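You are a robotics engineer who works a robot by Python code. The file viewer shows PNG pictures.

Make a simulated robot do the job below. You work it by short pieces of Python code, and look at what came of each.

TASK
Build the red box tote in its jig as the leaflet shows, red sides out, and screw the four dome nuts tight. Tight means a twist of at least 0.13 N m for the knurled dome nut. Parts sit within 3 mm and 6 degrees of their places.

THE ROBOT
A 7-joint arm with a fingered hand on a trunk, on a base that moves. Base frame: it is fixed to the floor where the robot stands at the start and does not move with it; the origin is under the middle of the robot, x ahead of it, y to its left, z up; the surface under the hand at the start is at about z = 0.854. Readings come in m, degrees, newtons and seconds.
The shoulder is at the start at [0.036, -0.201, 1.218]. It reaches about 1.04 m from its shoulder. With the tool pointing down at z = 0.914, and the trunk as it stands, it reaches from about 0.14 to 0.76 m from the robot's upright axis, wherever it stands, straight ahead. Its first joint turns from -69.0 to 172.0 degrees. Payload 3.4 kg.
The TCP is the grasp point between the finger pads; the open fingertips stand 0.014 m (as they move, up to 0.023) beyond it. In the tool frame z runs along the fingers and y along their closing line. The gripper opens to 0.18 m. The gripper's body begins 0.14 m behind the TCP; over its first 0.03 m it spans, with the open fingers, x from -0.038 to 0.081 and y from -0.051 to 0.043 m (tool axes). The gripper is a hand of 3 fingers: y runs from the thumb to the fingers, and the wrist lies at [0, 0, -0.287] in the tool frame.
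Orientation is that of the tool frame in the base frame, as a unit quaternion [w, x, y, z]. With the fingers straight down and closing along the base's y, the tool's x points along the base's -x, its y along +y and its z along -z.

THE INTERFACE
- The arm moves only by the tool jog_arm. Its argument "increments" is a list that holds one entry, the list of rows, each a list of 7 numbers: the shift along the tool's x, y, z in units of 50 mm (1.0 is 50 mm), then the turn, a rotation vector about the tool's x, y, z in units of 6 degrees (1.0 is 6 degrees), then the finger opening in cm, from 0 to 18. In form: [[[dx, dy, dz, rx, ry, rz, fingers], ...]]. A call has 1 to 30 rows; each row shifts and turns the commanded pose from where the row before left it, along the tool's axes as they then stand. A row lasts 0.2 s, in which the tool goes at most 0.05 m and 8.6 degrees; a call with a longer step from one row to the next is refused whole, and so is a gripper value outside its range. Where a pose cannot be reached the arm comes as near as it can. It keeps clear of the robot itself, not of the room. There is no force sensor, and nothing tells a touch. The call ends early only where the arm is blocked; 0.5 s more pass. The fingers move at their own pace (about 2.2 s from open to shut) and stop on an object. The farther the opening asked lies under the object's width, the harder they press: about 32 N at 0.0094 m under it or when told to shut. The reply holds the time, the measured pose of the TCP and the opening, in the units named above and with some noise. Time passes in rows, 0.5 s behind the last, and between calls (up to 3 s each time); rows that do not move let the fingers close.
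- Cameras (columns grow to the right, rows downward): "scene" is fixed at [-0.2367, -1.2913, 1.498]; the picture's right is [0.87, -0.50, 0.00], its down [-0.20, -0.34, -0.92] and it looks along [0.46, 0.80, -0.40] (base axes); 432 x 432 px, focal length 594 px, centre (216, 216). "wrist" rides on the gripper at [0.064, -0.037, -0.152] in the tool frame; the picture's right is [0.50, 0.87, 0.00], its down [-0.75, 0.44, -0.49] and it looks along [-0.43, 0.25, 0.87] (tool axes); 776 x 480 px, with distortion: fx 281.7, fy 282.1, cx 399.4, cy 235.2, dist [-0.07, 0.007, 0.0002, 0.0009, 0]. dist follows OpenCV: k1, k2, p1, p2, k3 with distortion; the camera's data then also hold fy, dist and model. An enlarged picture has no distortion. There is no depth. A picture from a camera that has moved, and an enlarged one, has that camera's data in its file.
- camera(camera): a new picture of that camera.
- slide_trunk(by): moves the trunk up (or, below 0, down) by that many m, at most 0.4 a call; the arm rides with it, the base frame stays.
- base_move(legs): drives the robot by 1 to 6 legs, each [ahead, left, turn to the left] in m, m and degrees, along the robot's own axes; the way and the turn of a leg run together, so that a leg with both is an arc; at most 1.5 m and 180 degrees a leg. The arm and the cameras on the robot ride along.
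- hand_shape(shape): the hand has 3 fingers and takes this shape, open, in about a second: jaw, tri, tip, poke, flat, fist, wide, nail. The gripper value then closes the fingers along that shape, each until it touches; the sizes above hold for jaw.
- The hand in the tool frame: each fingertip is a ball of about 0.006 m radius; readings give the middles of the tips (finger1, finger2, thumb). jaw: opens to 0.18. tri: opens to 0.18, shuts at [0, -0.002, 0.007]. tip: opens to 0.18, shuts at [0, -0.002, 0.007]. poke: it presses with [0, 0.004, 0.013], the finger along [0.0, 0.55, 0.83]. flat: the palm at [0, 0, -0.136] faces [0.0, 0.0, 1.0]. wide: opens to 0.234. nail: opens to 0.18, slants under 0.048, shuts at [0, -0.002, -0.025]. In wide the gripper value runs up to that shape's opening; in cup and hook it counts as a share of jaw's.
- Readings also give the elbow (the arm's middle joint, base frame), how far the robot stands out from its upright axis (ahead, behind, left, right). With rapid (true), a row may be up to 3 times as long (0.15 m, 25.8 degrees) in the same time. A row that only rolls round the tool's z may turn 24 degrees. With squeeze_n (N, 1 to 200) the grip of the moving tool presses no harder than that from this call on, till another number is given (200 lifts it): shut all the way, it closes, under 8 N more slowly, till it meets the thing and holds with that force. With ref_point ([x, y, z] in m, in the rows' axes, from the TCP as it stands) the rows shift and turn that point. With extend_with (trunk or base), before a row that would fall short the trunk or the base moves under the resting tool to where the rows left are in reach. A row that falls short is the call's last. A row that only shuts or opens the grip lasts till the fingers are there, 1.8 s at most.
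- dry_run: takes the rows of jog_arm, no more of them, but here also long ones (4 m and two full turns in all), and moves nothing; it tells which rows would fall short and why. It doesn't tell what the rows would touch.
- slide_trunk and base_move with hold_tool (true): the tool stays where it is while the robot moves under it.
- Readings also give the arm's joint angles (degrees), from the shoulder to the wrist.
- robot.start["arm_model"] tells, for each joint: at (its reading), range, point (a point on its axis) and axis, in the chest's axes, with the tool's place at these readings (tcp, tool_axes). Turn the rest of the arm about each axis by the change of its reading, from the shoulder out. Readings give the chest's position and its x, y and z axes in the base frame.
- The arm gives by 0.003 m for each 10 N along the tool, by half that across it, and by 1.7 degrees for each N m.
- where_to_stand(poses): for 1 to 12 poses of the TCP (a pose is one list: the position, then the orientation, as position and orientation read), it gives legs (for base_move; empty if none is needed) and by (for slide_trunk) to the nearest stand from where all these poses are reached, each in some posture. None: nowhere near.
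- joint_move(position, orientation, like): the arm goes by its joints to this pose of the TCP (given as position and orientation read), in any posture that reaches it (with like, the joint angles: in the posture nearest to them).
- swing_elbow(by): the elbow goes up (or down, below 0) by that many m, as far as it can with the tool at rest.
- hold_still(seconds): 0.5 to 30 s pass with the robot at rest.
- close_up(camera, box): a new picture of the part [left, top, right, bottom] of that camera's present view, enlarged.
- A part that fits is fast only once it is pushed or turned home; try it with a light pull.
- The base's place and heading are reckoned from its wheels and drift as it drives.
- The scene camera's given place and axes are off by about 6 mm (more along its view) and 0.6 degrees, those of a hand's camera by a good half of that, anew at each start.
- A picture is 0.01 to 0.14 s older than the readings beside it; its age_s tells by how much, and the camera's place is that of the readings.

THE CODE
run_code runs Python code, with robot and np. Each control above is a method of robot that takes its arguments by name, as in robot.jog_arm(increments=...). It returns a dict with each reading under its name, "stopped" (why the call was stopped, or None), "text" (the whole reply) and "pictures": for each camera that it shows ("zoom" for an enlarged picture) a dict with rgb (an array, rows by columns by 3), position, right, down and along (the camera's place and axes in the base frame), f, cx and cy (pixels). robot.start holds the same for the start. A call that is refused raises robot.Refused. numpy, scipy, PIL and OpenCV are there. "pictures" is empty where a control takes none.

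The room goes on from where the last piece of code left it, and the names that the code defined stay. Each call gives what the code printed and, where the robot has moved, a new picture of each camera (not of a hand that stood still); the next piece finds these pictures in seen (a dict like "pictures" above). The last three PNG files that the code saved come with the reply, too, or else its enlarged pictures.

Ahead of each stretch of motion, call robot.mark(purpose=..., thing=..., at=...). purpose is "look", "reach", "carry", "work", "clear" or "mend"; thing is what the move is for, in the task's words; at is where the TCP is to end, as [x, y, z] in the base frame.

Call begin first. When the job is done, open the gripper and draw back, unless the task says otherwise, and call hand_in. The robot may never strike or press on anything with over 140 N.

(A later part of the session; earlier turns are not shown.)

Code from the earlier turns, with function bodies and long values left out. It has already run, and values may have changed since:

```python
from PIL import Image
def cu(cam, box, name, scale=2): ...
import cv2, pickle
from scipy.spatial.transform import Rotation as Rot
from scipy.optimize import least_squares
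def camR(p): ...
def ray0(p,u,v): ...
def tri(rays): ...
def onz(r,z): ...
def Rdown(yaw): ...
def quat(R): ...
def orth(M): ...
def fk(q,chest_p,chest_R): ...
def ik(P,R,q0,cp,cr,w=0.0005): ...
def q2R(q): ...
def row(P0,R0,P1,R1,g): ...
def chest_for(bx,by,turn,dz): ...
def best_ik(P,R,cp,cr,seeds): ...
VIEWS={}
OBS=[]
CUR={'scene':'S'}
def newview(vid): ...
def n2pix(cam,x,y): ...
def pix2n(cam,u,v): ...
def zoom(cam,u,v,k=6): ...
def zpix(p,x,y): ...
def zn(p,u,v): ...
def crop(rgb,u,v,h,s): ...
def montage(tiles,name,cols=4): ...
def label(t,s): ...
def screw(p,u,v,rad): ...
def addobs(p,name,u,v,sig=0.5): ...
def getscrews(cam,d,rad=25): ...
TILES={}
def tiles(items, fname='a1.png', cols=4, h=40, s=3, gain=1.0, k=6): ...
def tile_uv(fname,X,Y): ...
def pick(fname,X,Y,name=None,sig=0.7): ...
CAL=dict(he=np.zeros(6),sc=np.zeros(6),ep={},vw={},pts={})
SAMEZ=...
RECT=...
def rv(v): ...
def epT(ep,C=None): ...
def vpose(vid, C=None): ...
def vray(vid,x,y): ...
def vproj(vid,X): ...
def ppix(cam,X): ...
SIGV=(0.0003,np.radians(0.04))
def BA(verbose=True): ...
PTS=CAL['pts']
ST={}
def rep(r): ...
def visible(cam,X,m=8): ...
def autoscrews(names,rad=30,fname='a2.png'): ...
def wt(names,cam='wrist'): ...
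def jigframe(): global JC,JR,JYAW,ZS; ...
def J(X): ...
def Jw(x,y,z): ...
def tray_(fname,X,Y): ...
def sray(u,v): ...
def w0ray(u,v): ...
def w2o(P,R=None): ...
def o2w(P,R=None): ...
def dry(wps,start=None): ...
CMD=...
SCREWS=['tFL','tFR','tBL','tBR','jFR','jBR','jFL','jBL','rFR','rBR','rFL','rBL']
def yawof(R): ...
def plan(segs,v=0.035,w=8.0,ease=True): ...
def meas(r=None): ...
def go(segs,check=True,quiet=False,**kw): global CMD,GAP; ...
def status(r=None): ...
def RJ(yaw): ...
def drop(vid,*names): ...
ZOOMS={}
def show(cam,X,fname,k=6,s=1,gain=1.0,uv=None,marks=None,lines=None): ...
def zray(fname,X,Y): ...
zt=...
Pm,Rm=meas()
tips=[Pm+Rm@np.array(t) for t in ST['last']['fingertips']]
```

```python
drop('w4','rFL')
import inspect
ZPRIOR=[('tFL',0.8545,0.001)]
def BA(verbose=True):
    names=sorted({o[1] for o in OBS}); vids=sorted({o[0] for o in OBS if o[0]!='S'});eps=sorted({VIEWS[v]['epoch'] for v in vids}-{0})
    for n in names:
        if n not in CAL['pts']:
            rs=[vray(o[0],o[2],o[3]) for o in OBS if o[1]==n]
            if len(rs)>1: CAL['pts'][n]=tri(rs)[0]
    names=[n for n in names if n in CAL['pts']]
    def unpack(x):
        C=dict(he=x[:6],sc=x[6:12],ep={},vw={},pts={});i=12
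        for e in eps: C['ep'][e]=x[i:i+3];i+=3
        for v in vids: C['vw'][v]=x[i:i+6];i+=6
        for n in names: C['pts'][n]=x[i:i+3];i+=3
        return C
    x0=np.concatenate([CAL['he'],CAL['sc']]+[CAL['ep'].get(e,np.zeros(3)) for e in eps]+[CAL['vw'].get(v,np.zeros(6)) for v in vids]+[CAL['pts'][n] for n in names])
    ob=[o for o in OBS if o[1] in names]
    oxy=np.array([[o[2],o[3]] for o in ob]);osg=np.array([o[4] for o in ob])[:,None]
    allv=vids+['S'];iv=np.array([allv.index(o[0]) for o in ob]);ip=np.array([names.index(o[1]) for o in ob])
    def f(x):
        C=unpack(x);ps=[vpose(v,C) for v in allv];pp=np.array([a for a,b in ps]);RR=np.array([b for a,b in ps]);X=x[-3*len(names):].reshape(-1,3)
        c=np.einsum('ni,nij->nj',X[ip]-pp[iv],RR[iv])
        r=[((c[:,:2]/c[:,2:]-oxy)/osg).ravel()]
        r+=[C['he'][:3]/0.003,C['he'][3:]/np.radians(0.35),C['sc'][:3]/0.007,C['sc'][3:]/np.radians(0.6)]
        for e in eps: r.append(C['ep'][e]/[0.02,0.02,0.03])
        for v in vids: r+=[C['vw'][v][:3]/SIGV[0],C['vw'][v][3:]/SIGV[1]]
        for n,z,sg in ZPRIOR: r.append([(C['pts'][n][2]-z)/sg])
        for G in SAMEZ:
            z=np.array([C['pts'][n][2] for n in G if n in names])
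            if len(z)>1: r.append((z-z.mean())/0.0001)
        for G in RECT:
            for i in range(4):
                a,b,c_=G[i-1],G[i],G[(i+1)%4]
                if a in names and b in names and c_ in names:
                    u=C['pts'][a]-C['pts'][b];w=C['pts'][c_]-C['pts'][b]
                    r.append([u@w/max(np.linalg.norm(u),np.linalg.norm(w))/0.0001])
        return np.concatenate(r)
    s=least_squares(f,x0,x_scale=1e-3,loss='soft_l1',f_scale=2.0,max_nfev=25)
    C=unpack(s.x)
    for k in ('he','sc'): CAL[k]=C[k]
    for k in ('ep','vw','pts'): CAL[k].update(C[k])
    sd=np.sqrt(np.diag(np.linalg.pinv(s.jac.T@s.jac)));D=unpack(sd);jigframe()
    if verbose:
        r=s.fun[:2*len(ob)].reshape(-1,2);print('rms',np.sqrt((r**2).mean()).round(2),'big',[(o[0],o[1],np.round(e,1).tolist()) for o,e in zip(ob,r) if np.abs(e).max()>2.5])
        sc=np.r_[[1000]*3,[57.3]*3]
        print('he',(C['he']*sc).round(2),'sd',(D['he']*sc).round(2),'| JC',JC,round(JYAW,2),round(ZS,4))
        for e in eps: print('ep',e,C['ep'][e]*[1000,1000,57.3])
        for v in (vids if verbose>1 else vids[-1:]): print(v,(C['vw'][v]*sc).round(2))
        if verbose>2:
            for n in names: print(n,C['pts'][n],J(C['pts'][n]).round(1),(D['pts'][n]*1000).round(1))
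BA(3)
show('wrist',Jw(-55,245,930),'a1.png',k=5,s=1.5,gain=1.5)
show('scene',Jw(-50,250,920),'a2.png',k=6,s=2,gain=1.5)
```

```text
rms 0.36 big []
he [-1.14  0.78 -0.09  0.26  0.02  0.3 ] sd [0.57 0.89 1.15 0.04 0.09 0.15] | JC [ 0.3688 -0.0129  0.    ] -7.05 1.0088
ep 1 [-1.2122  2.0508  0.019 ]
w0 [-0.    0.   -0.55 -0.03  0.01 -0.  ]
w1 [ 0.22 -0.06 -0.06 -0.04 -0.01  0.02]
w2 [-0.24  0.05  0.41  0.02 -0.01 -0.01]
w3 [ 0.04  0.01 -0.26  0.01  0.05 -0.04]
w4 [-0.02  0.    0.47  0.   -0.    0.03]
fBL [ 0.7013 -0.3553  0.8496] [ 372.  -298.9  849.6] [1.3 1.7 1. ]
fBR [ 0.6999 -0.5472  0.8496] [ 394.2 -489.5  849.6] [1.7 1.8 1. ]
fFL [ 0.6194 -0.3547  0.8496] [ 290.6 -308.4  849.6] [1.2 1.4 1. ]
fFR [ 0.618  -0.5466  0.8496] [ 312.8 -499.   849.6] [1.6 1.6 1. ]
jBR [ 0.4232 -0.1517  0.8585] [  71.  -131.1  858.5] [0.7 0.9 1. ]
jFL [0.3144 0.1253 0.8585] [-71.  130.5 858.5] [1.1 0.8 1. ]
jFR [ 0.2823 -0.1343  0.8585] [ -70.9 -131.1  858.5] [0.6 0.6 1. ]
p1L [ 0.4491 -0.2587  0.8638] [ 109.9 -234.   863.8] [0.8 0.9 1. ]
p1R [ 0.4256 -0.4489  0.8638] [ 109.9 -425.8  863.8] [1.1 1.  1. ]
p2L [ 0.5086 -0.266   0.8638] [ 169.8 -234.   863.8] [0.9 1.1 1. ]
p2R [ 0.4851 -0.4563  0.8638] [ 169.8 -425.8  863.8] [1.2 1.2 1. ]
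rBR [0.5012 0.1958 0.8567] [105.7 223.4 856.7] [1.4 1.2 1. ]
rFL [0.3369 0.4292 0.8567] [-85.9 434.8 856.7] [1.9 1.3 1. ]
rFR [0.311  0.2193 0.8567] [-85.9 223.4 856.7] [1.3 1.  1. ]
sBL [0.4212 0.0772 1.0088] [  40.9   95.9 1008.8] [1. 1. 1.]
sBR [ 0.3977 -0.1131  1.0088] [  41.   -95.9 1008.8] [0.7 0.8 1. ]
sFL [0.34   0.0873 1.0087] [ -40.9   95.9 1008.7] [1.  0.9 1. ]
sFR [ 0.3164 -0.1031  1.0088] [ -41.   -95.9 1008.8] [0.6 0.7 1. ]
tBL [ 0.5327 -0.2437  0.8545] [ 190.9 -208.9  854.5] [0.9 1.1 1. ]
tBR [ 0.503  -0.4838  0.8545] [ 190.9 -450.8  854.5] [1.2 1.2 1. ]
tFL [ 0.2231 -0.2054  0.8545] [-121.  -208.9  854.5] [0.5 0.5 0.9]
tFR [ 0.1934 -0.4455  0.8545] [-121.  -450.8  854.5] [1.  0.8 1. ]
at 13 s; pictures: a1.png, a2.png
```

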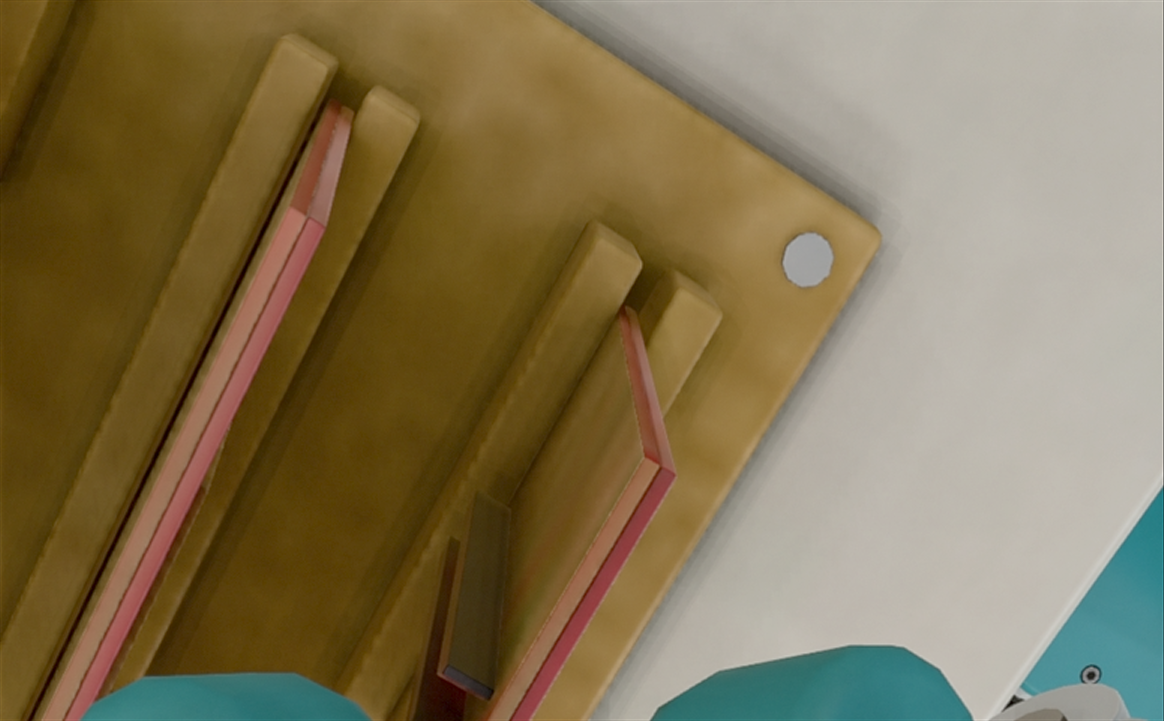

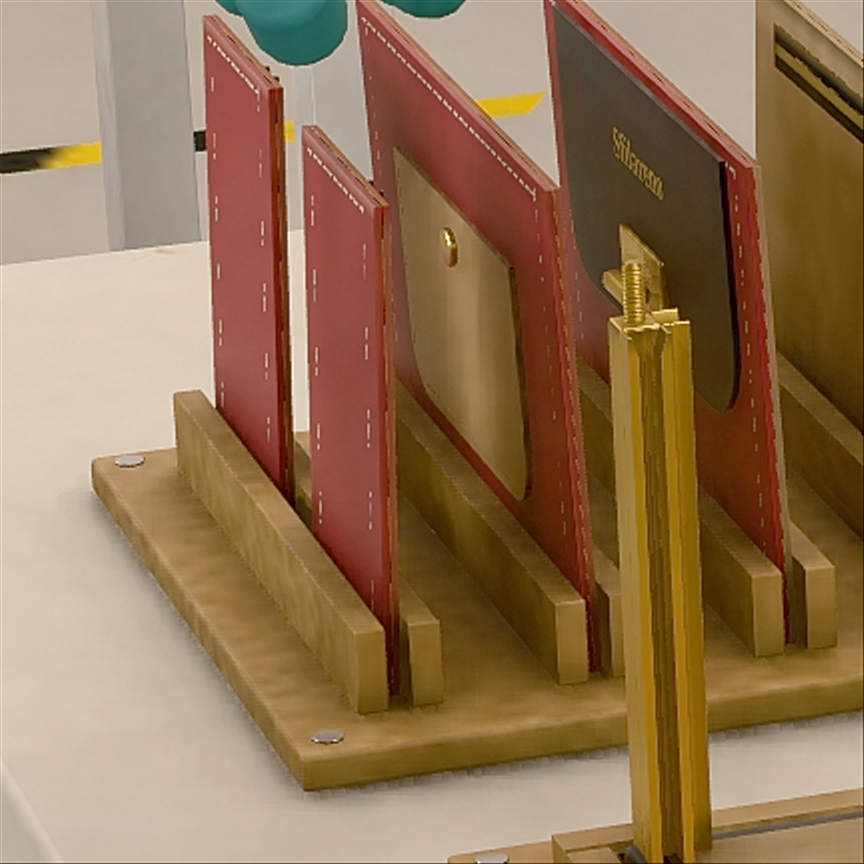

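```python
def T2(nm,a,b,fa='a1.png',fb='a2.png'):
    X,e=tri([zray(fa,*a),zray(fb,*b)]);print(nm,J(X).round(1),np.round(np.array(e)*1000,2));return X
A=T2('s1 top near',(660,466),(383,206))
B=T2('s1 bottom near',(630,310),(392,696))
T2('back top near',(306,216),(553,189))
T2('back bottom near',(342,103),(594,672))
T2('wall1 top in',(680,287),(384,628));T2('wall2 top in',(641,262),(410,624))
T2('wall3 top in',(375,92),(585,600))
for a in [(644,458),(675,475),(444,667),(491,694)]: print(a,J(onz(zray('a1.png',*a),A[2])).round(1))
Pm,Rm=meas();print('tcp',J(Pm))
```

```text
s1 top near [-60.2 242.5 980.6] [0.2 0.2]
s1 bottom near [-65.7 242.6 856.9] [0.58 0.58]
back top near [-19.5 239.5 980.7] [0.13 0.13]
back bottom near [-15.1 239.4 856.7] [0.17 0.17]
wall1 top in [-68.  234.7 877.7] [0.12 0.12]
wall2 top in [-61.5 234.7 877.8] [0.03 0.03]
wall3 top in [-18.4 234.2 877.9] [0.36 0.36]
(644, 458) [-58.6 242.6 980.6]
(675, 475) [-62.1 242.5 980.6]
(444, 667) [-51.7 270.8 980.6]
(491, 694) [-57.3 270.9 980.6]
tcp [ -63.1432  276.3237 1036.4   ]
at 13 s; pictures: none, as the robot has not moved
```

```python
def comp(P,R=None):
    # target -> command that cancels the standing error of the arm
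    Pm,Rm=meas();Pw,Rw=o2w(*CMD)
    return dict(P=np.asarray(P)-(Pm-Pw),R=(Rw@Rm.T@R if R is not None else None))
r=go([dict(P=Jw(-68.2,277.5,990),R=RJ(90),g=4.0,v=0.015)])
newview('w5')
def tipsW():
    Pm,Rm=meas();return [Pm+Rm@np.array(t) for t in ST['last']['fingertips']]
show('scene',Jw(-61,275,985),'a1.png',k=6,s=2,gain=1.3,marks=tipsW())
show('wrist',None,'a2.png',k=3.5,s=1.5,gain=1.3,uv=(400,205),marks=tipsW())
```

```text
t 14.7 jig [-68.4 278.4 991.1] yaw 90.02 err mm [-0.2  0.9  1.1] err deg [-0.02  0.32  0.02] gap 0.0399 q [99.6, 19.6, -114.9, 107.4, -87.5, 66.8, 92.3] 
   tips [[23.0, 12.6, 6.9], [-23.6, 13.0, 6.4], [-0.3, -25.6, 7.2]] base [-0.0504, 0.2482, -0.2] chest [-0.0441, 0.2439, 1.3699]
at 15 s; pictures: scene, wrist, a1.png, a2.png
```

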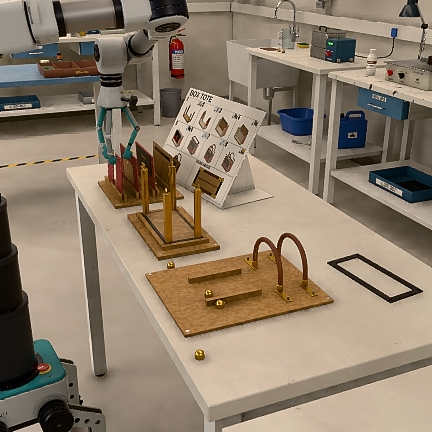

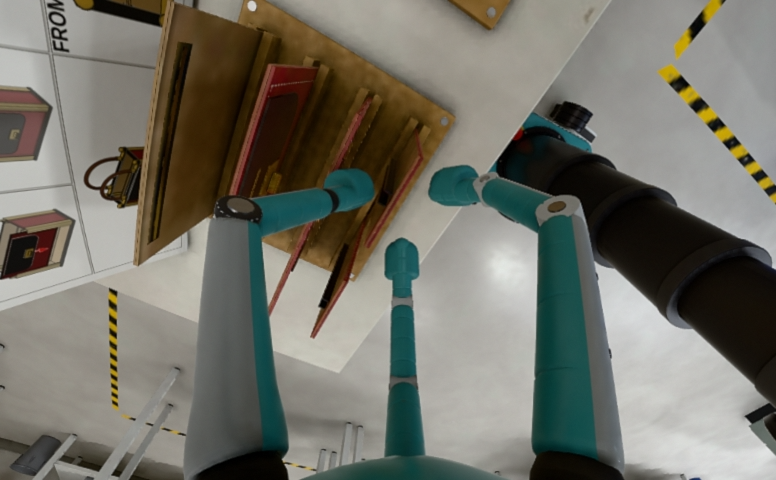

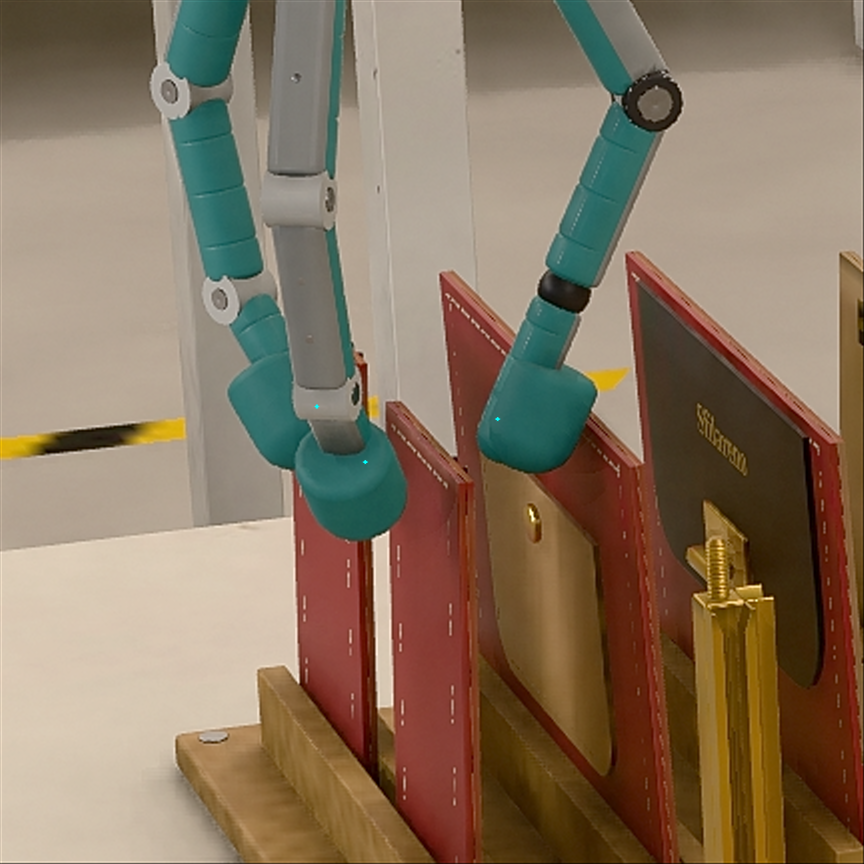

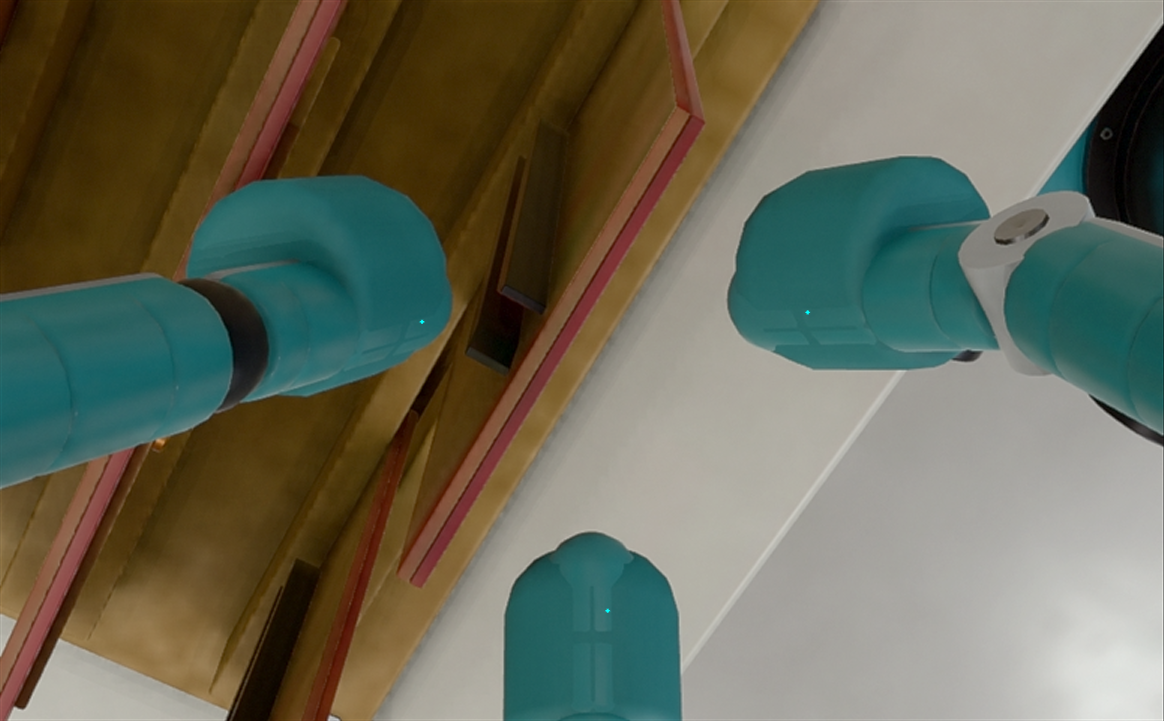

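```python
r=ST['last'];print(r['pictures'].keys(),r['text'])
def camintool(P,q,pos,R):
    Rt=q2R(q);return (Rt.T@(pos-np.array(P))*1000).round(2),(Rt.T@R).T.ravel().round(4)
if 'wrist' in r['pictures']:
    p=r['pictures']['wrist'];print(camintool(r['position'],r['orientation'],p['position'],camR(p)))
for vid,P,q in [('w0',robot.start['position'],robot.start['orientation']),('w1',[0.3088,-0.0907,1.1095],[-0.001,0,1,0.004]),('w2',[0.3074,-0.0869,1.2609],[-0.001,0,1,0.001]),('w3',[0.3131,0.042,1.1998],[0,-0.421,0.907,-0.001]),('w5',r['position'],r['orientation'])]:
    print(vid,*camintool(P,q,VIEWS[vid]['pos'],VIEWS[vid]['R']))
print(VIEWS['w5']['pos'],seen['wrist']['position'],robot.camera(camera='wrist')['pictures']['wrist']['position'])
# open thumb at the start: its lowest point
o,d=vray('S',(466/2+59.8)/3944.2,(802/2-538.3)/3944.2)
c=np.array([0.3556,-0.435]);t=((c-o[:2])@d[:2])/(d[:2]@d[:2]);X=o+t*d;print(X,1.1132-X[2],d)
autoscrews(SCREWS,30,'a3.png')
```

```text
dict_keys([]) clock: 14.7
position: [0.3364, 0.2696, 0.9911]
orientation: [-0.002, -0.662, 0.749, 0.002]
finger_gap: 0.0399
shape: jaw
fingertips: [[0.023, 0.0126, 0.0069], [-0.0236, 0.013, 0.0064], [-0.0003, -0.0256, 0.0072]]
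joint angles: [99.6, 19.6, -114.9, 107.4, -87.5, 66.8, 92.3]
elbow: [0.3411, -0.058, 1.4185]
joints allow a turn about the tool's z of: [80.0, -260.0]
trunk travel left (down, up): [-0.475, 0.067]
robot x, y, heading: [-0.0504, 0.2482, -0.2]
stands out: [0.494, 0.271, 0.263, 0.38]
chest position: [-0.0441, 0.2439, 1.3699]
chest axes: [[1.0, -0.0007, -0.0053], [0.0007, 1.0, 0.0027], [0.0053, -0.0027, 1.0]]
w0 [  63.73  -37.13 -150.97] [ 0.5007  0.8656 -0.0005 -0.7524  0.435  -0.4947 -0.428   0.2481  0.8691]
w1 [  65.7   -37.48 -152.37] [ 0.4975  0.8674  0.0002 -0.7547  0.433  -0.4929 -0.4276  0.2451  0.8701]
w2 [  63.8   -36.7  -150.95] [ 0.4988  0.8667  0.0002 -0.7545  0.4343 -0.492  -0.4265  0.2453  0.8706]
w3 [  64.02  -37.77 -151.88] [ 0.5008  0.8655 -0.0011 -0.7535  0.4354 -0.4926 -0.4259  0.2475  0.8703]
w5 [  63.76  -39.68 -150.6 ] [ 0.5     0.866   0.0031 -0.7534  0.4367 -0.4916 -0.427   0.2435  0.8708]
[0.3688 0.2014 1.1415] [0.3688 0.2014 1.1415] [0.3688 0.2014 1.1415]
[ 0.3557 -0.4351  1.0951] 0.01812694338512255 [ 0.5298  0.769  -0.3577]
at 15 s; pictures: a3.png
```

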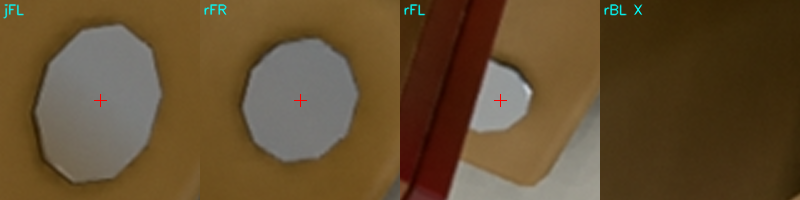

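```python
drop('w5','rFL');BA(2)
tl=np.radians(29.52);rad_=np.array([np.cos(np.pi/6),-0.5,0])
MR=np.array([[0.5,np.cos(np.pi/6),0],-rad_*np.cos(tl)-np.array([0,0,np.sin(tl)]),-rad_*np.sin(tl)+np.array([0,0,np.cos(tl)])]).T
MP=np.array([0.0641,-0.037,-0.1517])
def tcp(vid=None):
    # tool pose in the world from the camera's reported pose (with the view's own small correction)
    vid=vid or CUR['wrist'];V=VIEWS[vid];pos,R=V['pos'],V['R']
    if vid in CAL['vw']: n=CAL['vw'][vid];pos=pos+n[:3];R=rv(n[3:])@R
    Rt=R@MR.T;P=pos-Rt@MP;Re,te=epT(V['epoch'])
    return Re@P+te,Re@Rt
def tilt(R):
    z=R[:,2]@JR;return np.degrees([z[0],z[1]]).round(2)
for v in ('w3','w4','w5'):
    P,R=tcp(v);print(v,J(P).round(1),round(yawof(R)-JYAW,2),tilt(R))
print(J(o2w(CMD[0])))
def tipsW():
    Pm,Rm=tcp();return [Pm+Rm@np.array(t) for t in ST['last']['fingertips']]
show('wrist',None,'a2.png',k=3.5,s=1.5,gain=1.3,uv=(400,205),marks=tipsW())
```

```text
rms 0.36 big []
he [-0.99  1.01 -0.57  0.25 -0.05  0.41] sd [0.56 0.88 1.11 0.04 0.09 0.16] | JC [ 0.3697 -0.0125  0.    ] -7.18 1.0089
ep 1 [-0.6763  2.4097  0.0275]
w0 [ 0.    0.   -0.61 -0.03  0.01  0.  ]
w1 [ 0.19 -0.05 -0.13 -0.03 -0.01  0.02]
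w2 [-0.3   0.06  0.53  0.03 -0.01 -0.02]
w3 [ 0.21  0.05 -0.22  0.01  0.03 -0.05]
w4 [ 0.63  0.21  0.38  0.02 -0.06  0.03]
w5 [-1.3  -0.28  0.05 -0.02  0.06  0.  ]
w3 [ -63.4   49.2 1199.8] 57.02 [-0.04 -0.1 ]
w4 [ -62.   275.9 1034.3] 90.12 [-0.2  -0.07]
w5 [-67.7 278.1 989.9] 90.16 [-0.19 -0.03]
[-69.2118 277.303  990.    ]
at 15 s; pictures: a2.png
```

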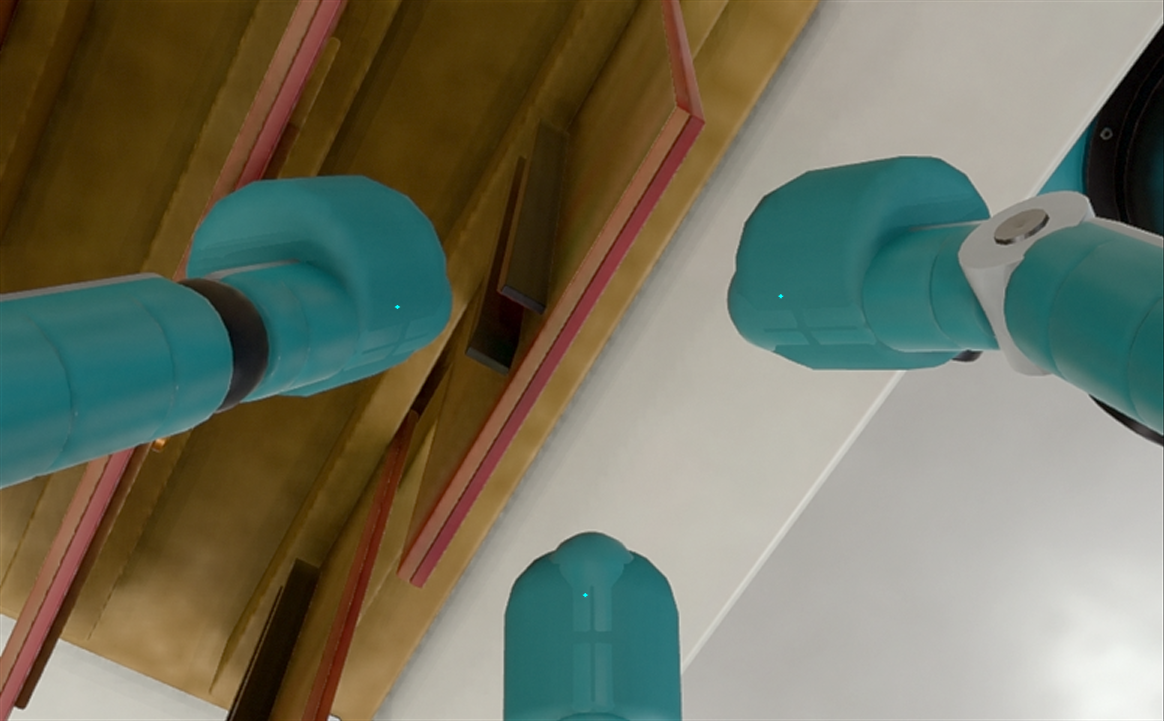

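```python
SIGV=(0.0008,np.radians(0.07))
import re
src_he_prior=True
_BA_old=BA
HEPRIOR=(-0.0012,0.0003)
def BA(verbose=True,active=None):
    names=sorted({o[1] for o in OBS}); vids=sorted({o[0] for o in OBS if o[0]!='S'},key=lambda s:int(s[1:]));eps=sorted({VIEWS[v]['epoch'] for v in vids}-{0})
    for n in names:
        if n not in CAL['pts']:
            rs=[vray(o[0],o[2],o[3]) for o in OBS if o[1]==n]
            if len(rs)>1: CAL['pts'][n]=tri(rs)[0]
    names=[n for n in names if n in CAL['pts']]
    def unpack(x):
        C=dict(he=x[:6],sc=x[6:12],ep={},vw={},pts={});i=12
        for e in eps: C['ep'][e]=x[i:i+3];i+=3
        for v in vids: C['vw'][v]=x[i:i+6];i+=6
        for n in names: C['pts'][n]=x[i:i+3];i+=3
        return C
    x0=np.concatenate([CAL['he'],CAL['sc']]+[CAL['ep'].get(e,np.zeros(3)) for e in eps]+[CAL['vw'].get(v,np.zeros(6)) for v in vids]+[CAL['pts'][n] for n in names])
    ob=[o for o in OBS if o[1] in names]
    oxy=np.array([[o[2],o[3]] for o in ob]);osg=np.array([o[4] for o in ob])[:,None]
    allv=vids+['S'];iv=np.array([allv.index(o[0]) for o in ob]);ip=np.array([names.index(o[1]) for o in ob])
    def f(x):
        C=unpack(x);ps=[vpose(v,C) for v in allv];pp=np.array([a for a,b in ps]);RR=np.array([b for a,b in ps]);X=x[-3*len(names):].reshape(-1,3)
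        c=np.einsum('ni,nij->nj',X[ip]-pp[iv],RR[iv])
        ro=((c[:,:2]/c[:,2:]-oxy)/osg).ravel();ro=np.sign(ro)*np.sqrt(8*(np.sqrt(1+ro**2/4)-1))
        r=[ro,C['he'][:3]/0.003,C['he'][3:]/np.radians(0.35),C['sc'][:3]/0.007,C['sc'][3:]/np.radians(0.6),[(C['he'][0]-HEPRIOR[0])/HEPRIOR[1]]]
        for e in eps: r.append(C['ep'][e]/[0.02,0.02,0.03])
        for v in vids: r+=[C['vw'][v][:3]/SIGV[0],C['vw'][v][3:]/SIGV[1]]
        for n,z,sg in ZPRIOR: r.append([(C['pts'][n][2]-z)/sg])
        for a,b,L in DIST: r.append([(np.linalg.norm(C['pts'][a]-C['pts'][b])-L)/0.0001])
        for G in SAMEZ:
            z=np.array([C['pts'][n][2] for n in G if n in names])
            if len(z)>1: r.append((z-z.mean())/0.0001)
        for G in RECT:
            for i in range(4):
                a,b,c_=G[i-1],G[i],G[(i+1)%4]
                if a in names and b in names and c_ in names:
                    u=C['pts'][a]-C['pts'][b];w=C['pts'][c_]-C['pts'][b]
                    r.append([u@w/max(np.linalg.norm(u),np.linalg.norm(w))/0.0001])
        return np.concatenate(r)
    s=least_squares(f,x0,x_scale=1e-3,max_nfev=15)
    C=unpack(s.x)
    for k in ('he','sc'): CAL[k]=C[k]
    for k in ('ep','vw','pts'): CAL[k].update(C[k])
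    sd=np.sqrt(np.diag(np.linalg.pinv(s.jac.T@s.jac)));D=unpack(sd);jigframe()
    if verbose:
        r=s.fun[:2*len(ob)].reshape(-1,2);print('rms',np.sqrt((r**2).mean()).round(2),'big',[(o[0],o[1],np.round(e,1).tolist()) for o,e in zip(ob,r) if np.abs(e).max()>2.2])
        sc=np.r_[[1000]*3,[57.3]*3]
        print('he',(C['he']*sc).round(2),'sd',(D['he']*sc).round(2),'| JC',JC,round(JYAW,2),round(ZS,4))
        for e in eps: print('ep',e,C['ep'][e]*[1000,1000,57.3])
        for v in (vids if verbose>1 else vids[-1:]): print(v,(C['vw'][v]*sc).round(2))
        if verbose>2:
            for n in names: print(n,C['pts'][n],J(C['pts'][n]).round(1),(D['pts'][n]*1000).round(1))
DIST=[('tFL','tBL',0.312),('tFL','tFR',0.242),('sFL','sFR',0.192),('jFL','jFR',0.262)]
BA(2)
P,R=tcp();print('tcp',J(P).round(1),round(yawof(R)-JYAW,2),tilt(R),'cmd',J(o2w(CMD[0])).round(1))
zt=PTS['rFR'][2]+0.124
for a,z in [((690,113),zt),((411,580),zt),((500,287),zt-.007),((545,306),zt-.007),((467,349),zt-.007),((511,368),zt-.007)]: print(a,J(onz(zray('a2.png',*a),z)).round(1))
print([J(t).round(1) for t in tipsW()])
```

```text
rms 0.27 big []
he [-1.19  1.14 -0.29  0.22  0.01  0.37] sd [0.27 1.04 1.02 0.05 0.1  0.18] | JC [ 0.3695 -0.0126  0.    ] -7.13 1.0089
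ep 1 [-1.0446  1.9946  0.0231]
w0 [-0.01  0.01 -0.89 -0.04  0.02 -0.  ]
w1 [ 0.29  0.13 -0.19 -0.05  0.    0.02]
w2 [-0.44  0.01  0.44  0.03 -0.02 -0.02]
w3 [ 0.57 -0.17 -0.3   0.03  0.05 -0.06]
w4 [ 0.88  0.32  0.76  0.02 -0.05  0.04]
w5 [-1.29 -0.29  0.24 -0.01  0.05  0.01]
tcp [-67.5 277.8 990.1] 90.1 [-0.18 -0.02] cmd [-69.1 277.  990. ]
(690, 113) [-60.4 242.8 980.6]
(411, 580) [-60.7 312.6 980.6]
(500, 287) [-52.7 273.5 973.6]
(545, 306) [-58.7 272.9 973.6]
(467, 349) [-53.  282.8 973.6]
(511, 368) [-59.  282.3 973.6]
[array([-80.1, 254.7, 983.3]), array([-80.6, 301.3, 983.8]), array([-41.9, 278.1, 982.9])]
at 15 s; pictures: none, as the robot has not moved
```

```python
def rel(dx=0,dy=0,dz=0): return o2w(CMD[0])+JR@np.array([dx,dy,dz])/1000
NV=[5]
def look(auto=True,fname='a3.png'):
    NV[0]+=1;newview('w%d'%NV[0])
    if auto: autoscrews(SCREWS,30,fname)
def fixview(vid=None,verbose=True):
    # pose of one view from the landmarks, all else fixed
    vid=vid or CUR['wrist'];ob=[o for o in OBS if o[0]==vid and o[1] in PTS]
    def f(n):
        CAL['vw'][vid]=n
        r=[(np.array(vproj(vid,PTS[o[1]]))-o[2:4])/o[4] for o in ob]
        return np.concatenate(r+[n[:3]/SIGV[0],n[3:]/SIGV[1]])
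    s=least_squares(f,np.zeros(6),x_scale=1e-3,loss='soft_l1',f_scale=2.5);CAL['vw'][vid]=s.x
    P,R=tcp(vid)
    if verbose: print(vid,'corr',(s.x*np.r_[[1000]*3,[57.3]*3]).round(2),{o[1]:e.round(1).tolist() for o,e in zip(ob,s.fun[:2*len(ob)].reshape(-1,2))},'\n  tcp',J(P).round(1),'yaw',round(yawof(R)-JYAW,2),'tilt',tilt(R),'| cmd',J(o2w(CMD[0])).round(1),round(yawof(o2w(*CMD)[1])-JYAW,2),tilt(o2w(*CMD)[1]))
robot.mark(purpose='reach',thing='first side panel',at=w2o(rel(0,0,-14)).tolist())
r=go([dict(P=rel(-0.3,0,-4),g=3.2,n=3,ease=False),dict(P=rel(-0.5,0,-14),n=4,ease=False),dict(g=0,n=1)],squeeze_n=20)
look()
show('scene',Jw(-61,275,955),'a1.png',k=6,s=2,gain=1.3)
show('wrist',None,'a2.png',k=3.5,s=1.5,gain=1.3,uv=(400,190),marks=tipsW())
```

```text
t 18.4 jig [-70.5 276.9 976.9] yaw 90.09 err mm [-0.9 -0.1  0.9] err deg [-0.02  0.32  0.02] gap 0.0088 q [98.3, 19.3, -115.7, 107.0, -88.9, 65.9, 92.7] 
   tips [[3.8, -1.2, 6.6], [-3.9, -0.4, 6.9], [0.2, -13.5, 5.5]] base [-0.0503, 0.2482, -0.2] chest [-0.0441, 0.244, 1.37]
at 18 s; pictures: scene, wrist, a3.png, a1.png, a2.png
```

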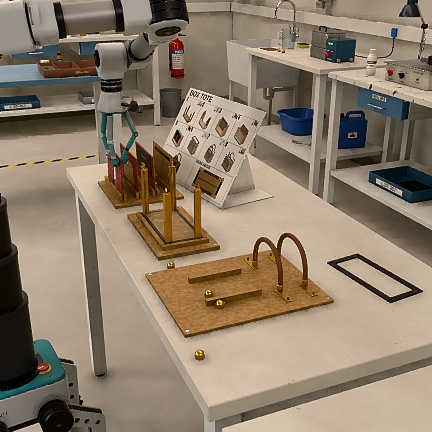

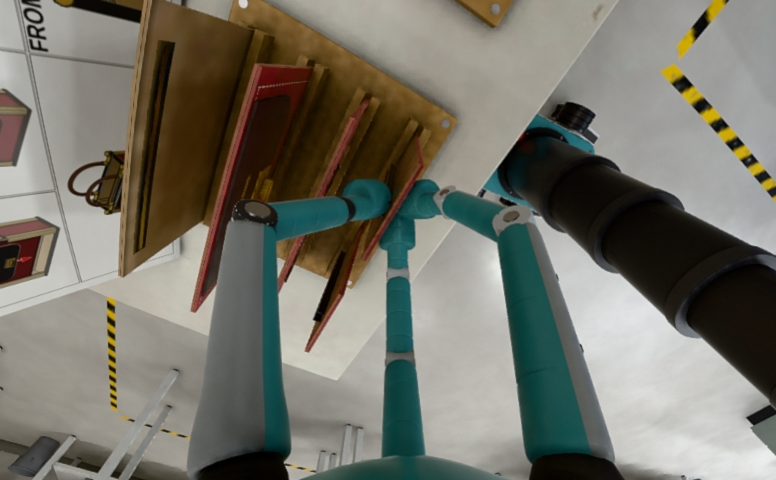

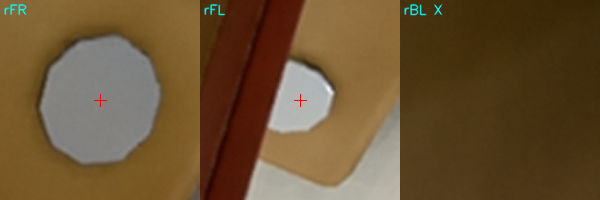

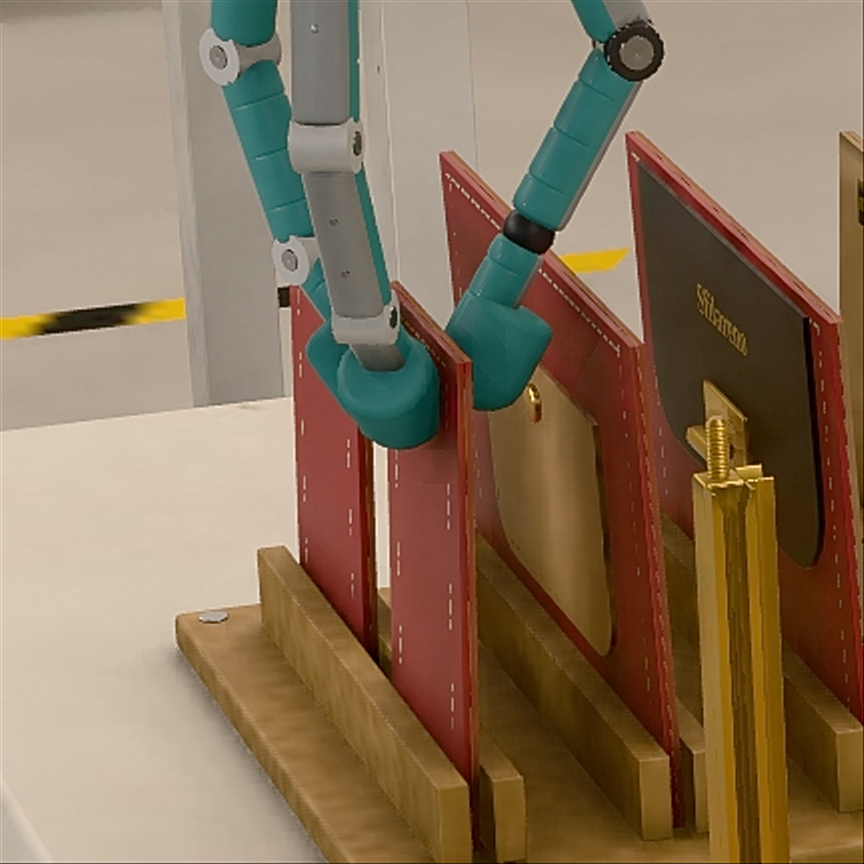

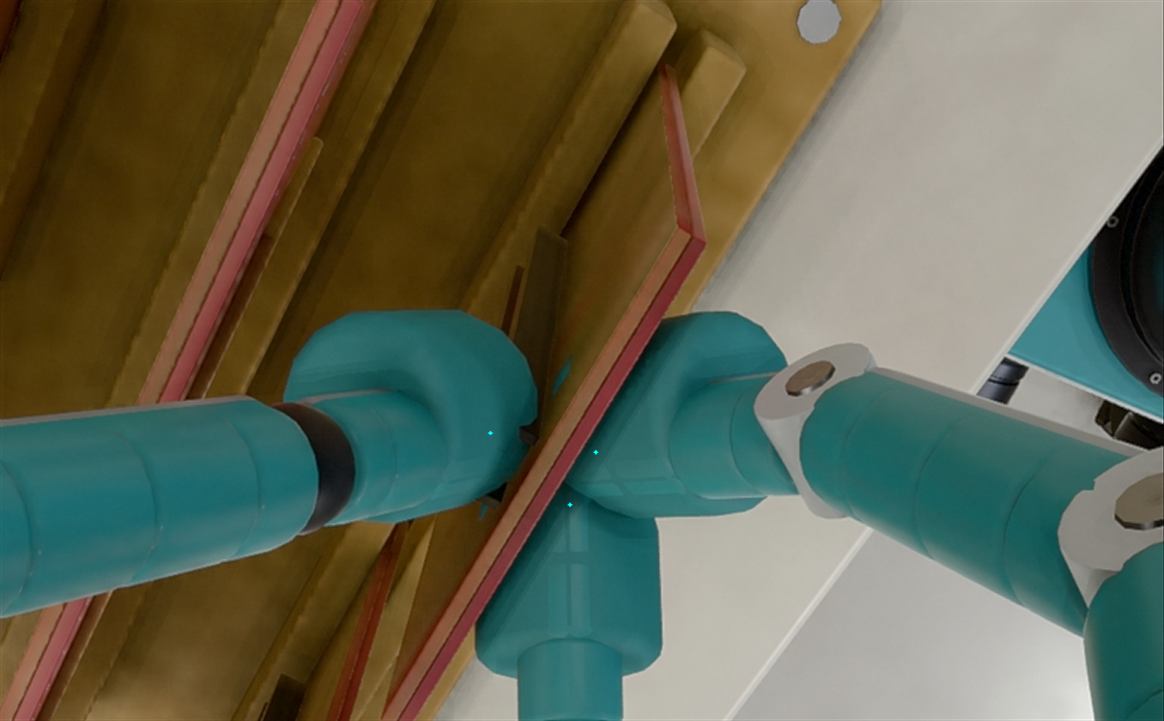

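```python
drop(CUR['wrist'],'rFL')
def spline(way,n,turn=0.0,R1=None,t0=0.0,t1=1.0,g=None,rad=0.04):
    """a flowing path from the commanded pose through corner points (world), the corners rounded; the turn runs from share t0 to t1"""
    P0,R0=o2w(*CMD);W=[P0]+[np.asarray(w) for w in way];pts=[W[0]]
    for i in range(1,len(W)-1):
        a,b,c=W[i-1],W[i],W[i+1];la,lc=np.linalg.norm(b-a),np.linalg.norm(c-b)
        ra=min(rad,la*(0.5 if i>1 else 0.8));rc=min(rad,lc*(0.5 if i<len(W)-2 else 0.8))
        p,q=b+(a-b)/la*ra,b+(c-b)/lc*rc
        pts+=[(1-t)**2*p+2*t*(1-t)*b+t*t*q for t in np.linspace(0,1,12)]
    pts.append(W[-1]);pts=np.array(pts);L=np.r_[0,np.cumsum(np.linalg.norm(np.diff(pts,axis=0),axis=1))]
    w=np.minimum(1,np.minimum(np.arange(n)+0.7,n-np.arange(n)-0.3)/min(3.5,n/2));s=np.cumsum(w)/w.sum()
    R1=rv([0,0,np.radians(turn)])@R0 if R1 is None else R1
    rvv=Rot.from_matrix((rv([0,0,np.radians(turn)])@R0).T@R1).as_rotvec();segs=[]
    for i,si in enumerate(s):
        P=np.array([np.interp(si*L[-1],L,pts[:,k]) for k in range(3)]);f=np.clip(((i+1)/n-t0)/(t1-t0),0,1)
        d=dict(P=P,R=rv([0,0,np.radians(turn)*f])@R0@rv(rvv*f),n=1,ease=False)
        if g is not None: d['g']=g(i) if callable(g) else g
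        segs.append(d)
    return segs
def pathinfo(segs):
    rows,_,_=plan(segs);a=np.array(rows);print('rows',len(a),'max step',np.linalg.norm(a[:,:3],axis=1).max()*50,'max turn',np.linalg.norm(a[:,3:6],axis=1).max()*6)
    print([(J(s['P']).round().astype(int).tolist(),round(yawof(s['R'])-JYAW)) for s in segs])
tgt=Jw(0,103,1143)
robot.mark(purpose='carry',thing='first side panel',at=w2o(Jw(0,103,990)).tolist())
segs=spline([rel(0,0,170),tgt],22,turn=-90,R1=RJ(0),t0=0.45,t1=1.0);pathinfo(segs)
r=go(segs)
look()
show('scene',Jw(0,96,1075),'a1.png',k=6,s=2,gain=1.3)
show('wrist',Jw(-20,96,1040),'a2.png',k=3,s=1.5,gain=1.3)
```

```text
rows 22 max step 18.080581099005457 max turn 7.444482313110921
[([-70, 277, 980], 90), ([-70, 277, 988], 90), ([-70, 277, 1002], 90), ([-70, 277, 1020], 90), ([-70, 277, 1039], 90), ([-70, 277, 1057], 90), ([-70, 277, 1075], 90), ([-70, 277, 1093], 90), ([-69, 277, 1111], 90), ([-68, 273, 1128], 89), ([-63, 261, 1141], 82), ([-57, 245, 1145], 74), ([-50, 228, 1145], 67), ([-43, 211, 1145], 60), ([-37, 195, 1145], 52), ([-30, 178, 1144], 45), ([-23, 161, 1144], 37), ([-16, 144, 1144], 30), ([-10, 127, 1143], 22), ([-5, 115, 1143], 15), ([-1, 106, 1143], 7), ([0, 103, 1143], 0)]
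t 23.4 jig [   0.7  103.  1144.8] yaw 0.04 err mm [0.7 0.  1.8] err deg [-0.11 -0.01  0.04] gap 0.0091 q [120.5, 47.6, -118.6, 111.8, -73.4, 78.3, 154.5] 
   tips [[3.8, -1.2, 6.6], [-3.9, -0.4, 6.9], [0.2, -13.5, 5.5]] base [-0.0503, 0.2482, -0.2] chest [-0.0431, 0.2408, 1.3689]
at 23 s; pictures: scene, wrist, a3.png, a1.png, a2.png
```

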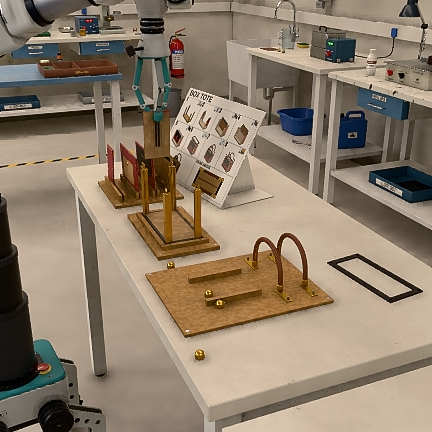

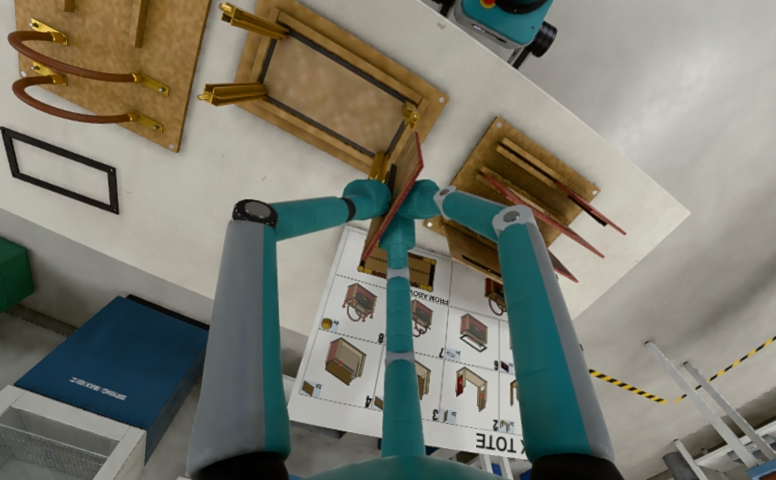

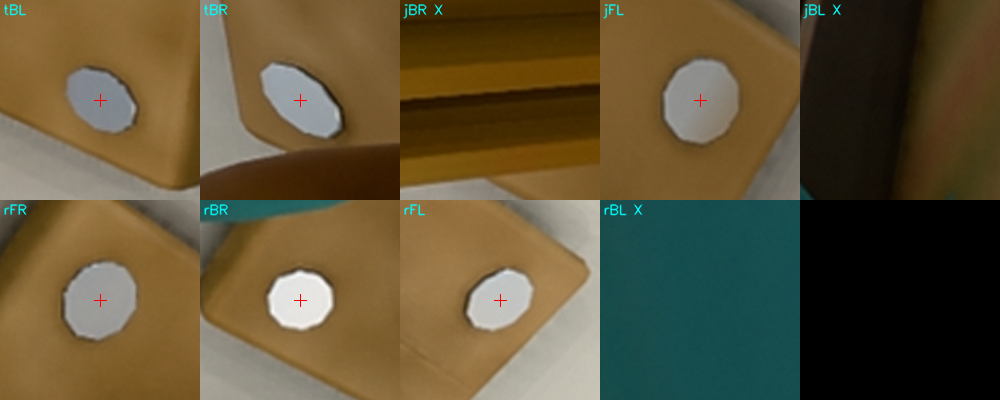

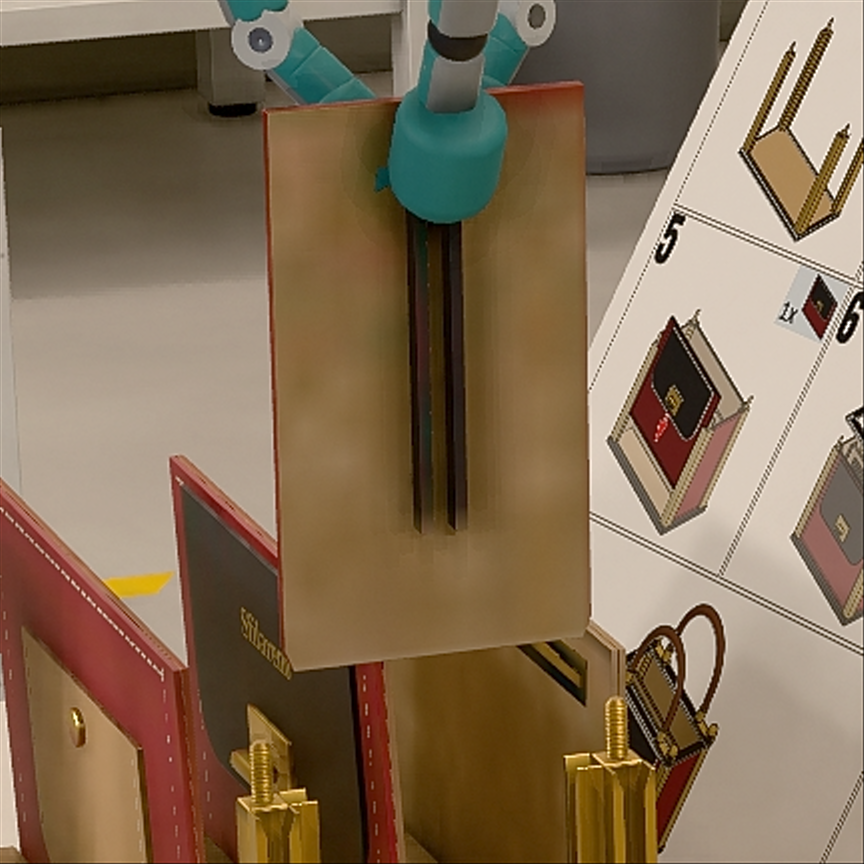

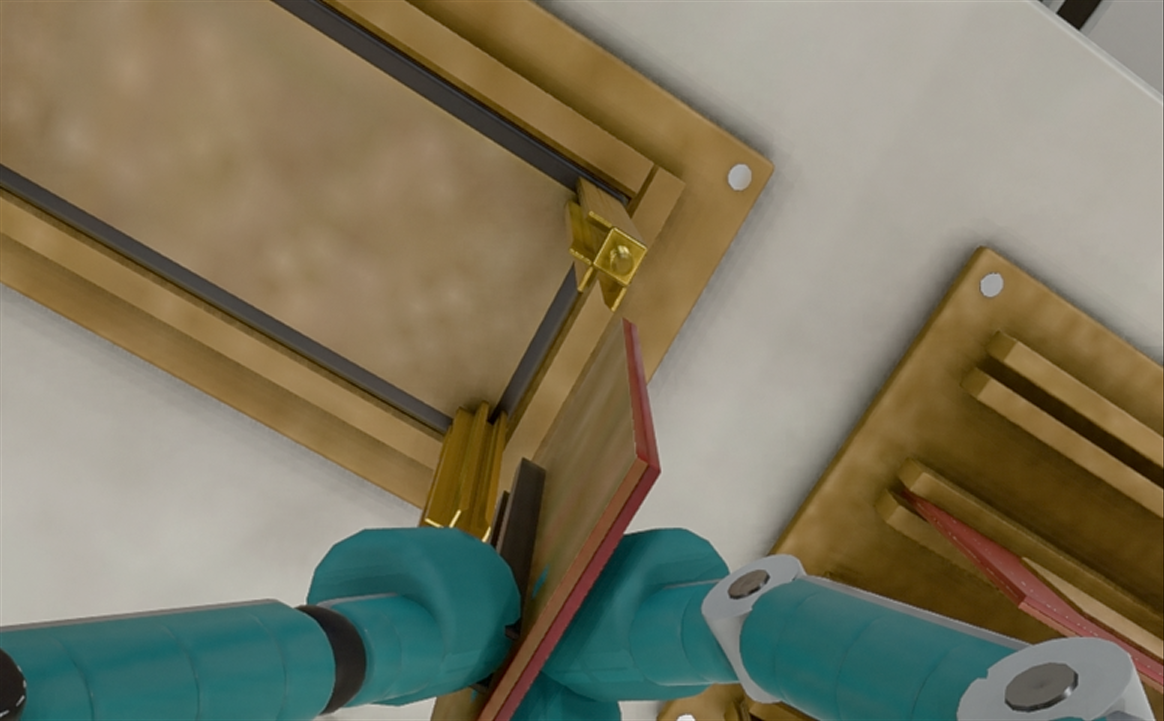

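```python
fixview()
# a held part: model points in mm (a along its length, n across, h up), pose in the world
class Part:
    def __init__(s,model,edges,P,R): s.m={k:np.array(v,float) for k,v in model.items()};s.e=edges;s.P=np.array(P);s.R=np.array(R);s.obs=[]
    def w(s,k): return s.P+s.R@((s.m[k] if isinstance(k,str) else np.array(k,float))/1000)
    def attach(s):
        Pt,Rt=tcp();s.Pi=Rt.T@(s.P-Pt);s.Ri=Rt.T@s.R
    def follow(s):
        Pt,Rt=tcp();s.P=Pt+Rt@s.Pi;s.R=Rt@s.Ri;s.obs=[]
    def tiles(s,items,fname='a1.png',cols=4,h=40,sc=3,gain=1.3,wire=False):
        tiles([(k,c,ppix(c,s.w(k))) for k,c in items],fname,cols,h,sc,gain)
        if wire: s.wire(fname)
    def wire(s,fname):
        info,cols,h,sc=TILES[fname];M=np.array(Image.open(fname));w=int(2*h*sc)
        for i,(n,p,uz,vz) in enumerate(info):
            t=np.ascontiguousarray(M[i//cols*w:i//cols*w+w,i%cols*w:i%cols*w+w])
            for k in s.m:
                a=(np.array(zpix(p,*vproj(p['vid'],s.w(k))))-[uz,vz])*sc+h*sc
                if np.abs(a).max()<2000: cv2.circle(t,(int(a[0]*16),int(a[1]*16)),26,(0,255,0),-1,cv2.LINE_AA,4)
            M[i//cols*w:i//cols*w+w,i%cols*w:i%cols*w+w]=t
        Image.fromarray(M).save(fname)
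    def pick(s,fname,X,Y,k=None,sig=0.8):
        n,p,u,v=tile_uv(fname,X,Y);s.obs.append((p['vid'],k or n,*zn(p,u,v),sig/p['f']))
    def pickz(s,fname,X,Y,k,sig=1.0):
        p,sc=ZOOMS[fname];s.obs.append((p['vid'],k,*zn(p,X/sc,Y/sc),sig/p['f']))
    def fit(s,sp=0.003,sr=3.0):
        P0,R0=s.P.copy(),s.R.copy()
        def f(x):
            s.P=P0+x[:3];s.R=rv(x[3:])@R0
            return np.concatenate([(np.array(vproj(o[0],s.w(o[1])))-o[2:4])/o[4] for o in s.obs]+[x[:3]/sp,x[3:]/np.radians(sr)])
        q=least_squares(f,np.zeros(6),x_scale=1e-3,loss='soft_l1',f_scale=2.5);f(q.x);sd=np.sqrt(np.diag(np.linalg.inv(q.jac.T@q.jac)))
        print('fit',[(o[0],o[1],e.round(1).tolist()) for o,e in zip(s.obs,q.fun[:-6].reshape(-1,2))],'\n moved',(q.x[:3]@JR*1000).round(1),np.degrees(q.x[3:]@JR).round(2),'sd',(sd*np.r_[[1000]*3,[57.3]*3]).round(2));s.info()
    def info(s):
        e=Rot.from_matrix(JR.T@s.R).as_euler('zyx',degrees=True)
        print(' part at',J(s.P).round(1),'yaw %.2f tiltY %.2f tiltX %.2f'%tuple(e),{k:J(s.w(k)).round(1).tolist() for k in getattr(s,'key',[])})
def panel(W,H=124.4,T=4.0,c=2.5):
    m={}
    for sa,na in ((1,'p'),(-1,'m')):   # ends: p, m ; faces: i (n>0), o (n<0), c middle
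        for sn,nn in ((1,'i'),(-1,'o'),(0,'c')):
            m['T'+na+nn]=(sa*W/2,sn*T/2,0);m['S'+na+nn]=(sa*W/2,sn*T/2,-H+c);m['B'+na+nn]=(sa*(W/2-c),sn*T/2,-H)
    return m
# part axes for a panel: a = tool x, n = -tool y (thumb side), h = -tool z
def from_tool(off):
    Pt,Rt=tcp();return Pt+Rt@np.array(off)/1000,Rt@np.diag([1.,-1,-1])
pt=Part(panel(70),[],*from_tool([0,-7.2,-4.5]));pt.key=['Tpc','Tmc','Bpc','Bmc']
pt.tiles([('Tpi','scene'),('Tmi','scene'),('Bpi','scene'),('Bmi','scene'),('Tpc','wrist'),('Tmc','wrist'),('Bpc','wrist')],wire=True)
```

```text
w7 corr [-0.87  0.43  1.14 -0.03 -0.    0.02] {'tBL': [-0.4, 0.4], 'tBR': [0.1, -0.3], 'jFL': [0.1, -0.5], 'rFR': [-0.0, 0.3], 'rBR': [0.5, 0.2], 'rFL': [-0.2, -0.2]} 
  tcp [   0.8  103.4 1143.2] yaw 0.01 tilt [-0.07 -0.14] | cmd [  -0.  103. 1143.] -0.0 [0. 0.]
at 23 s; pictures: a1.png
```

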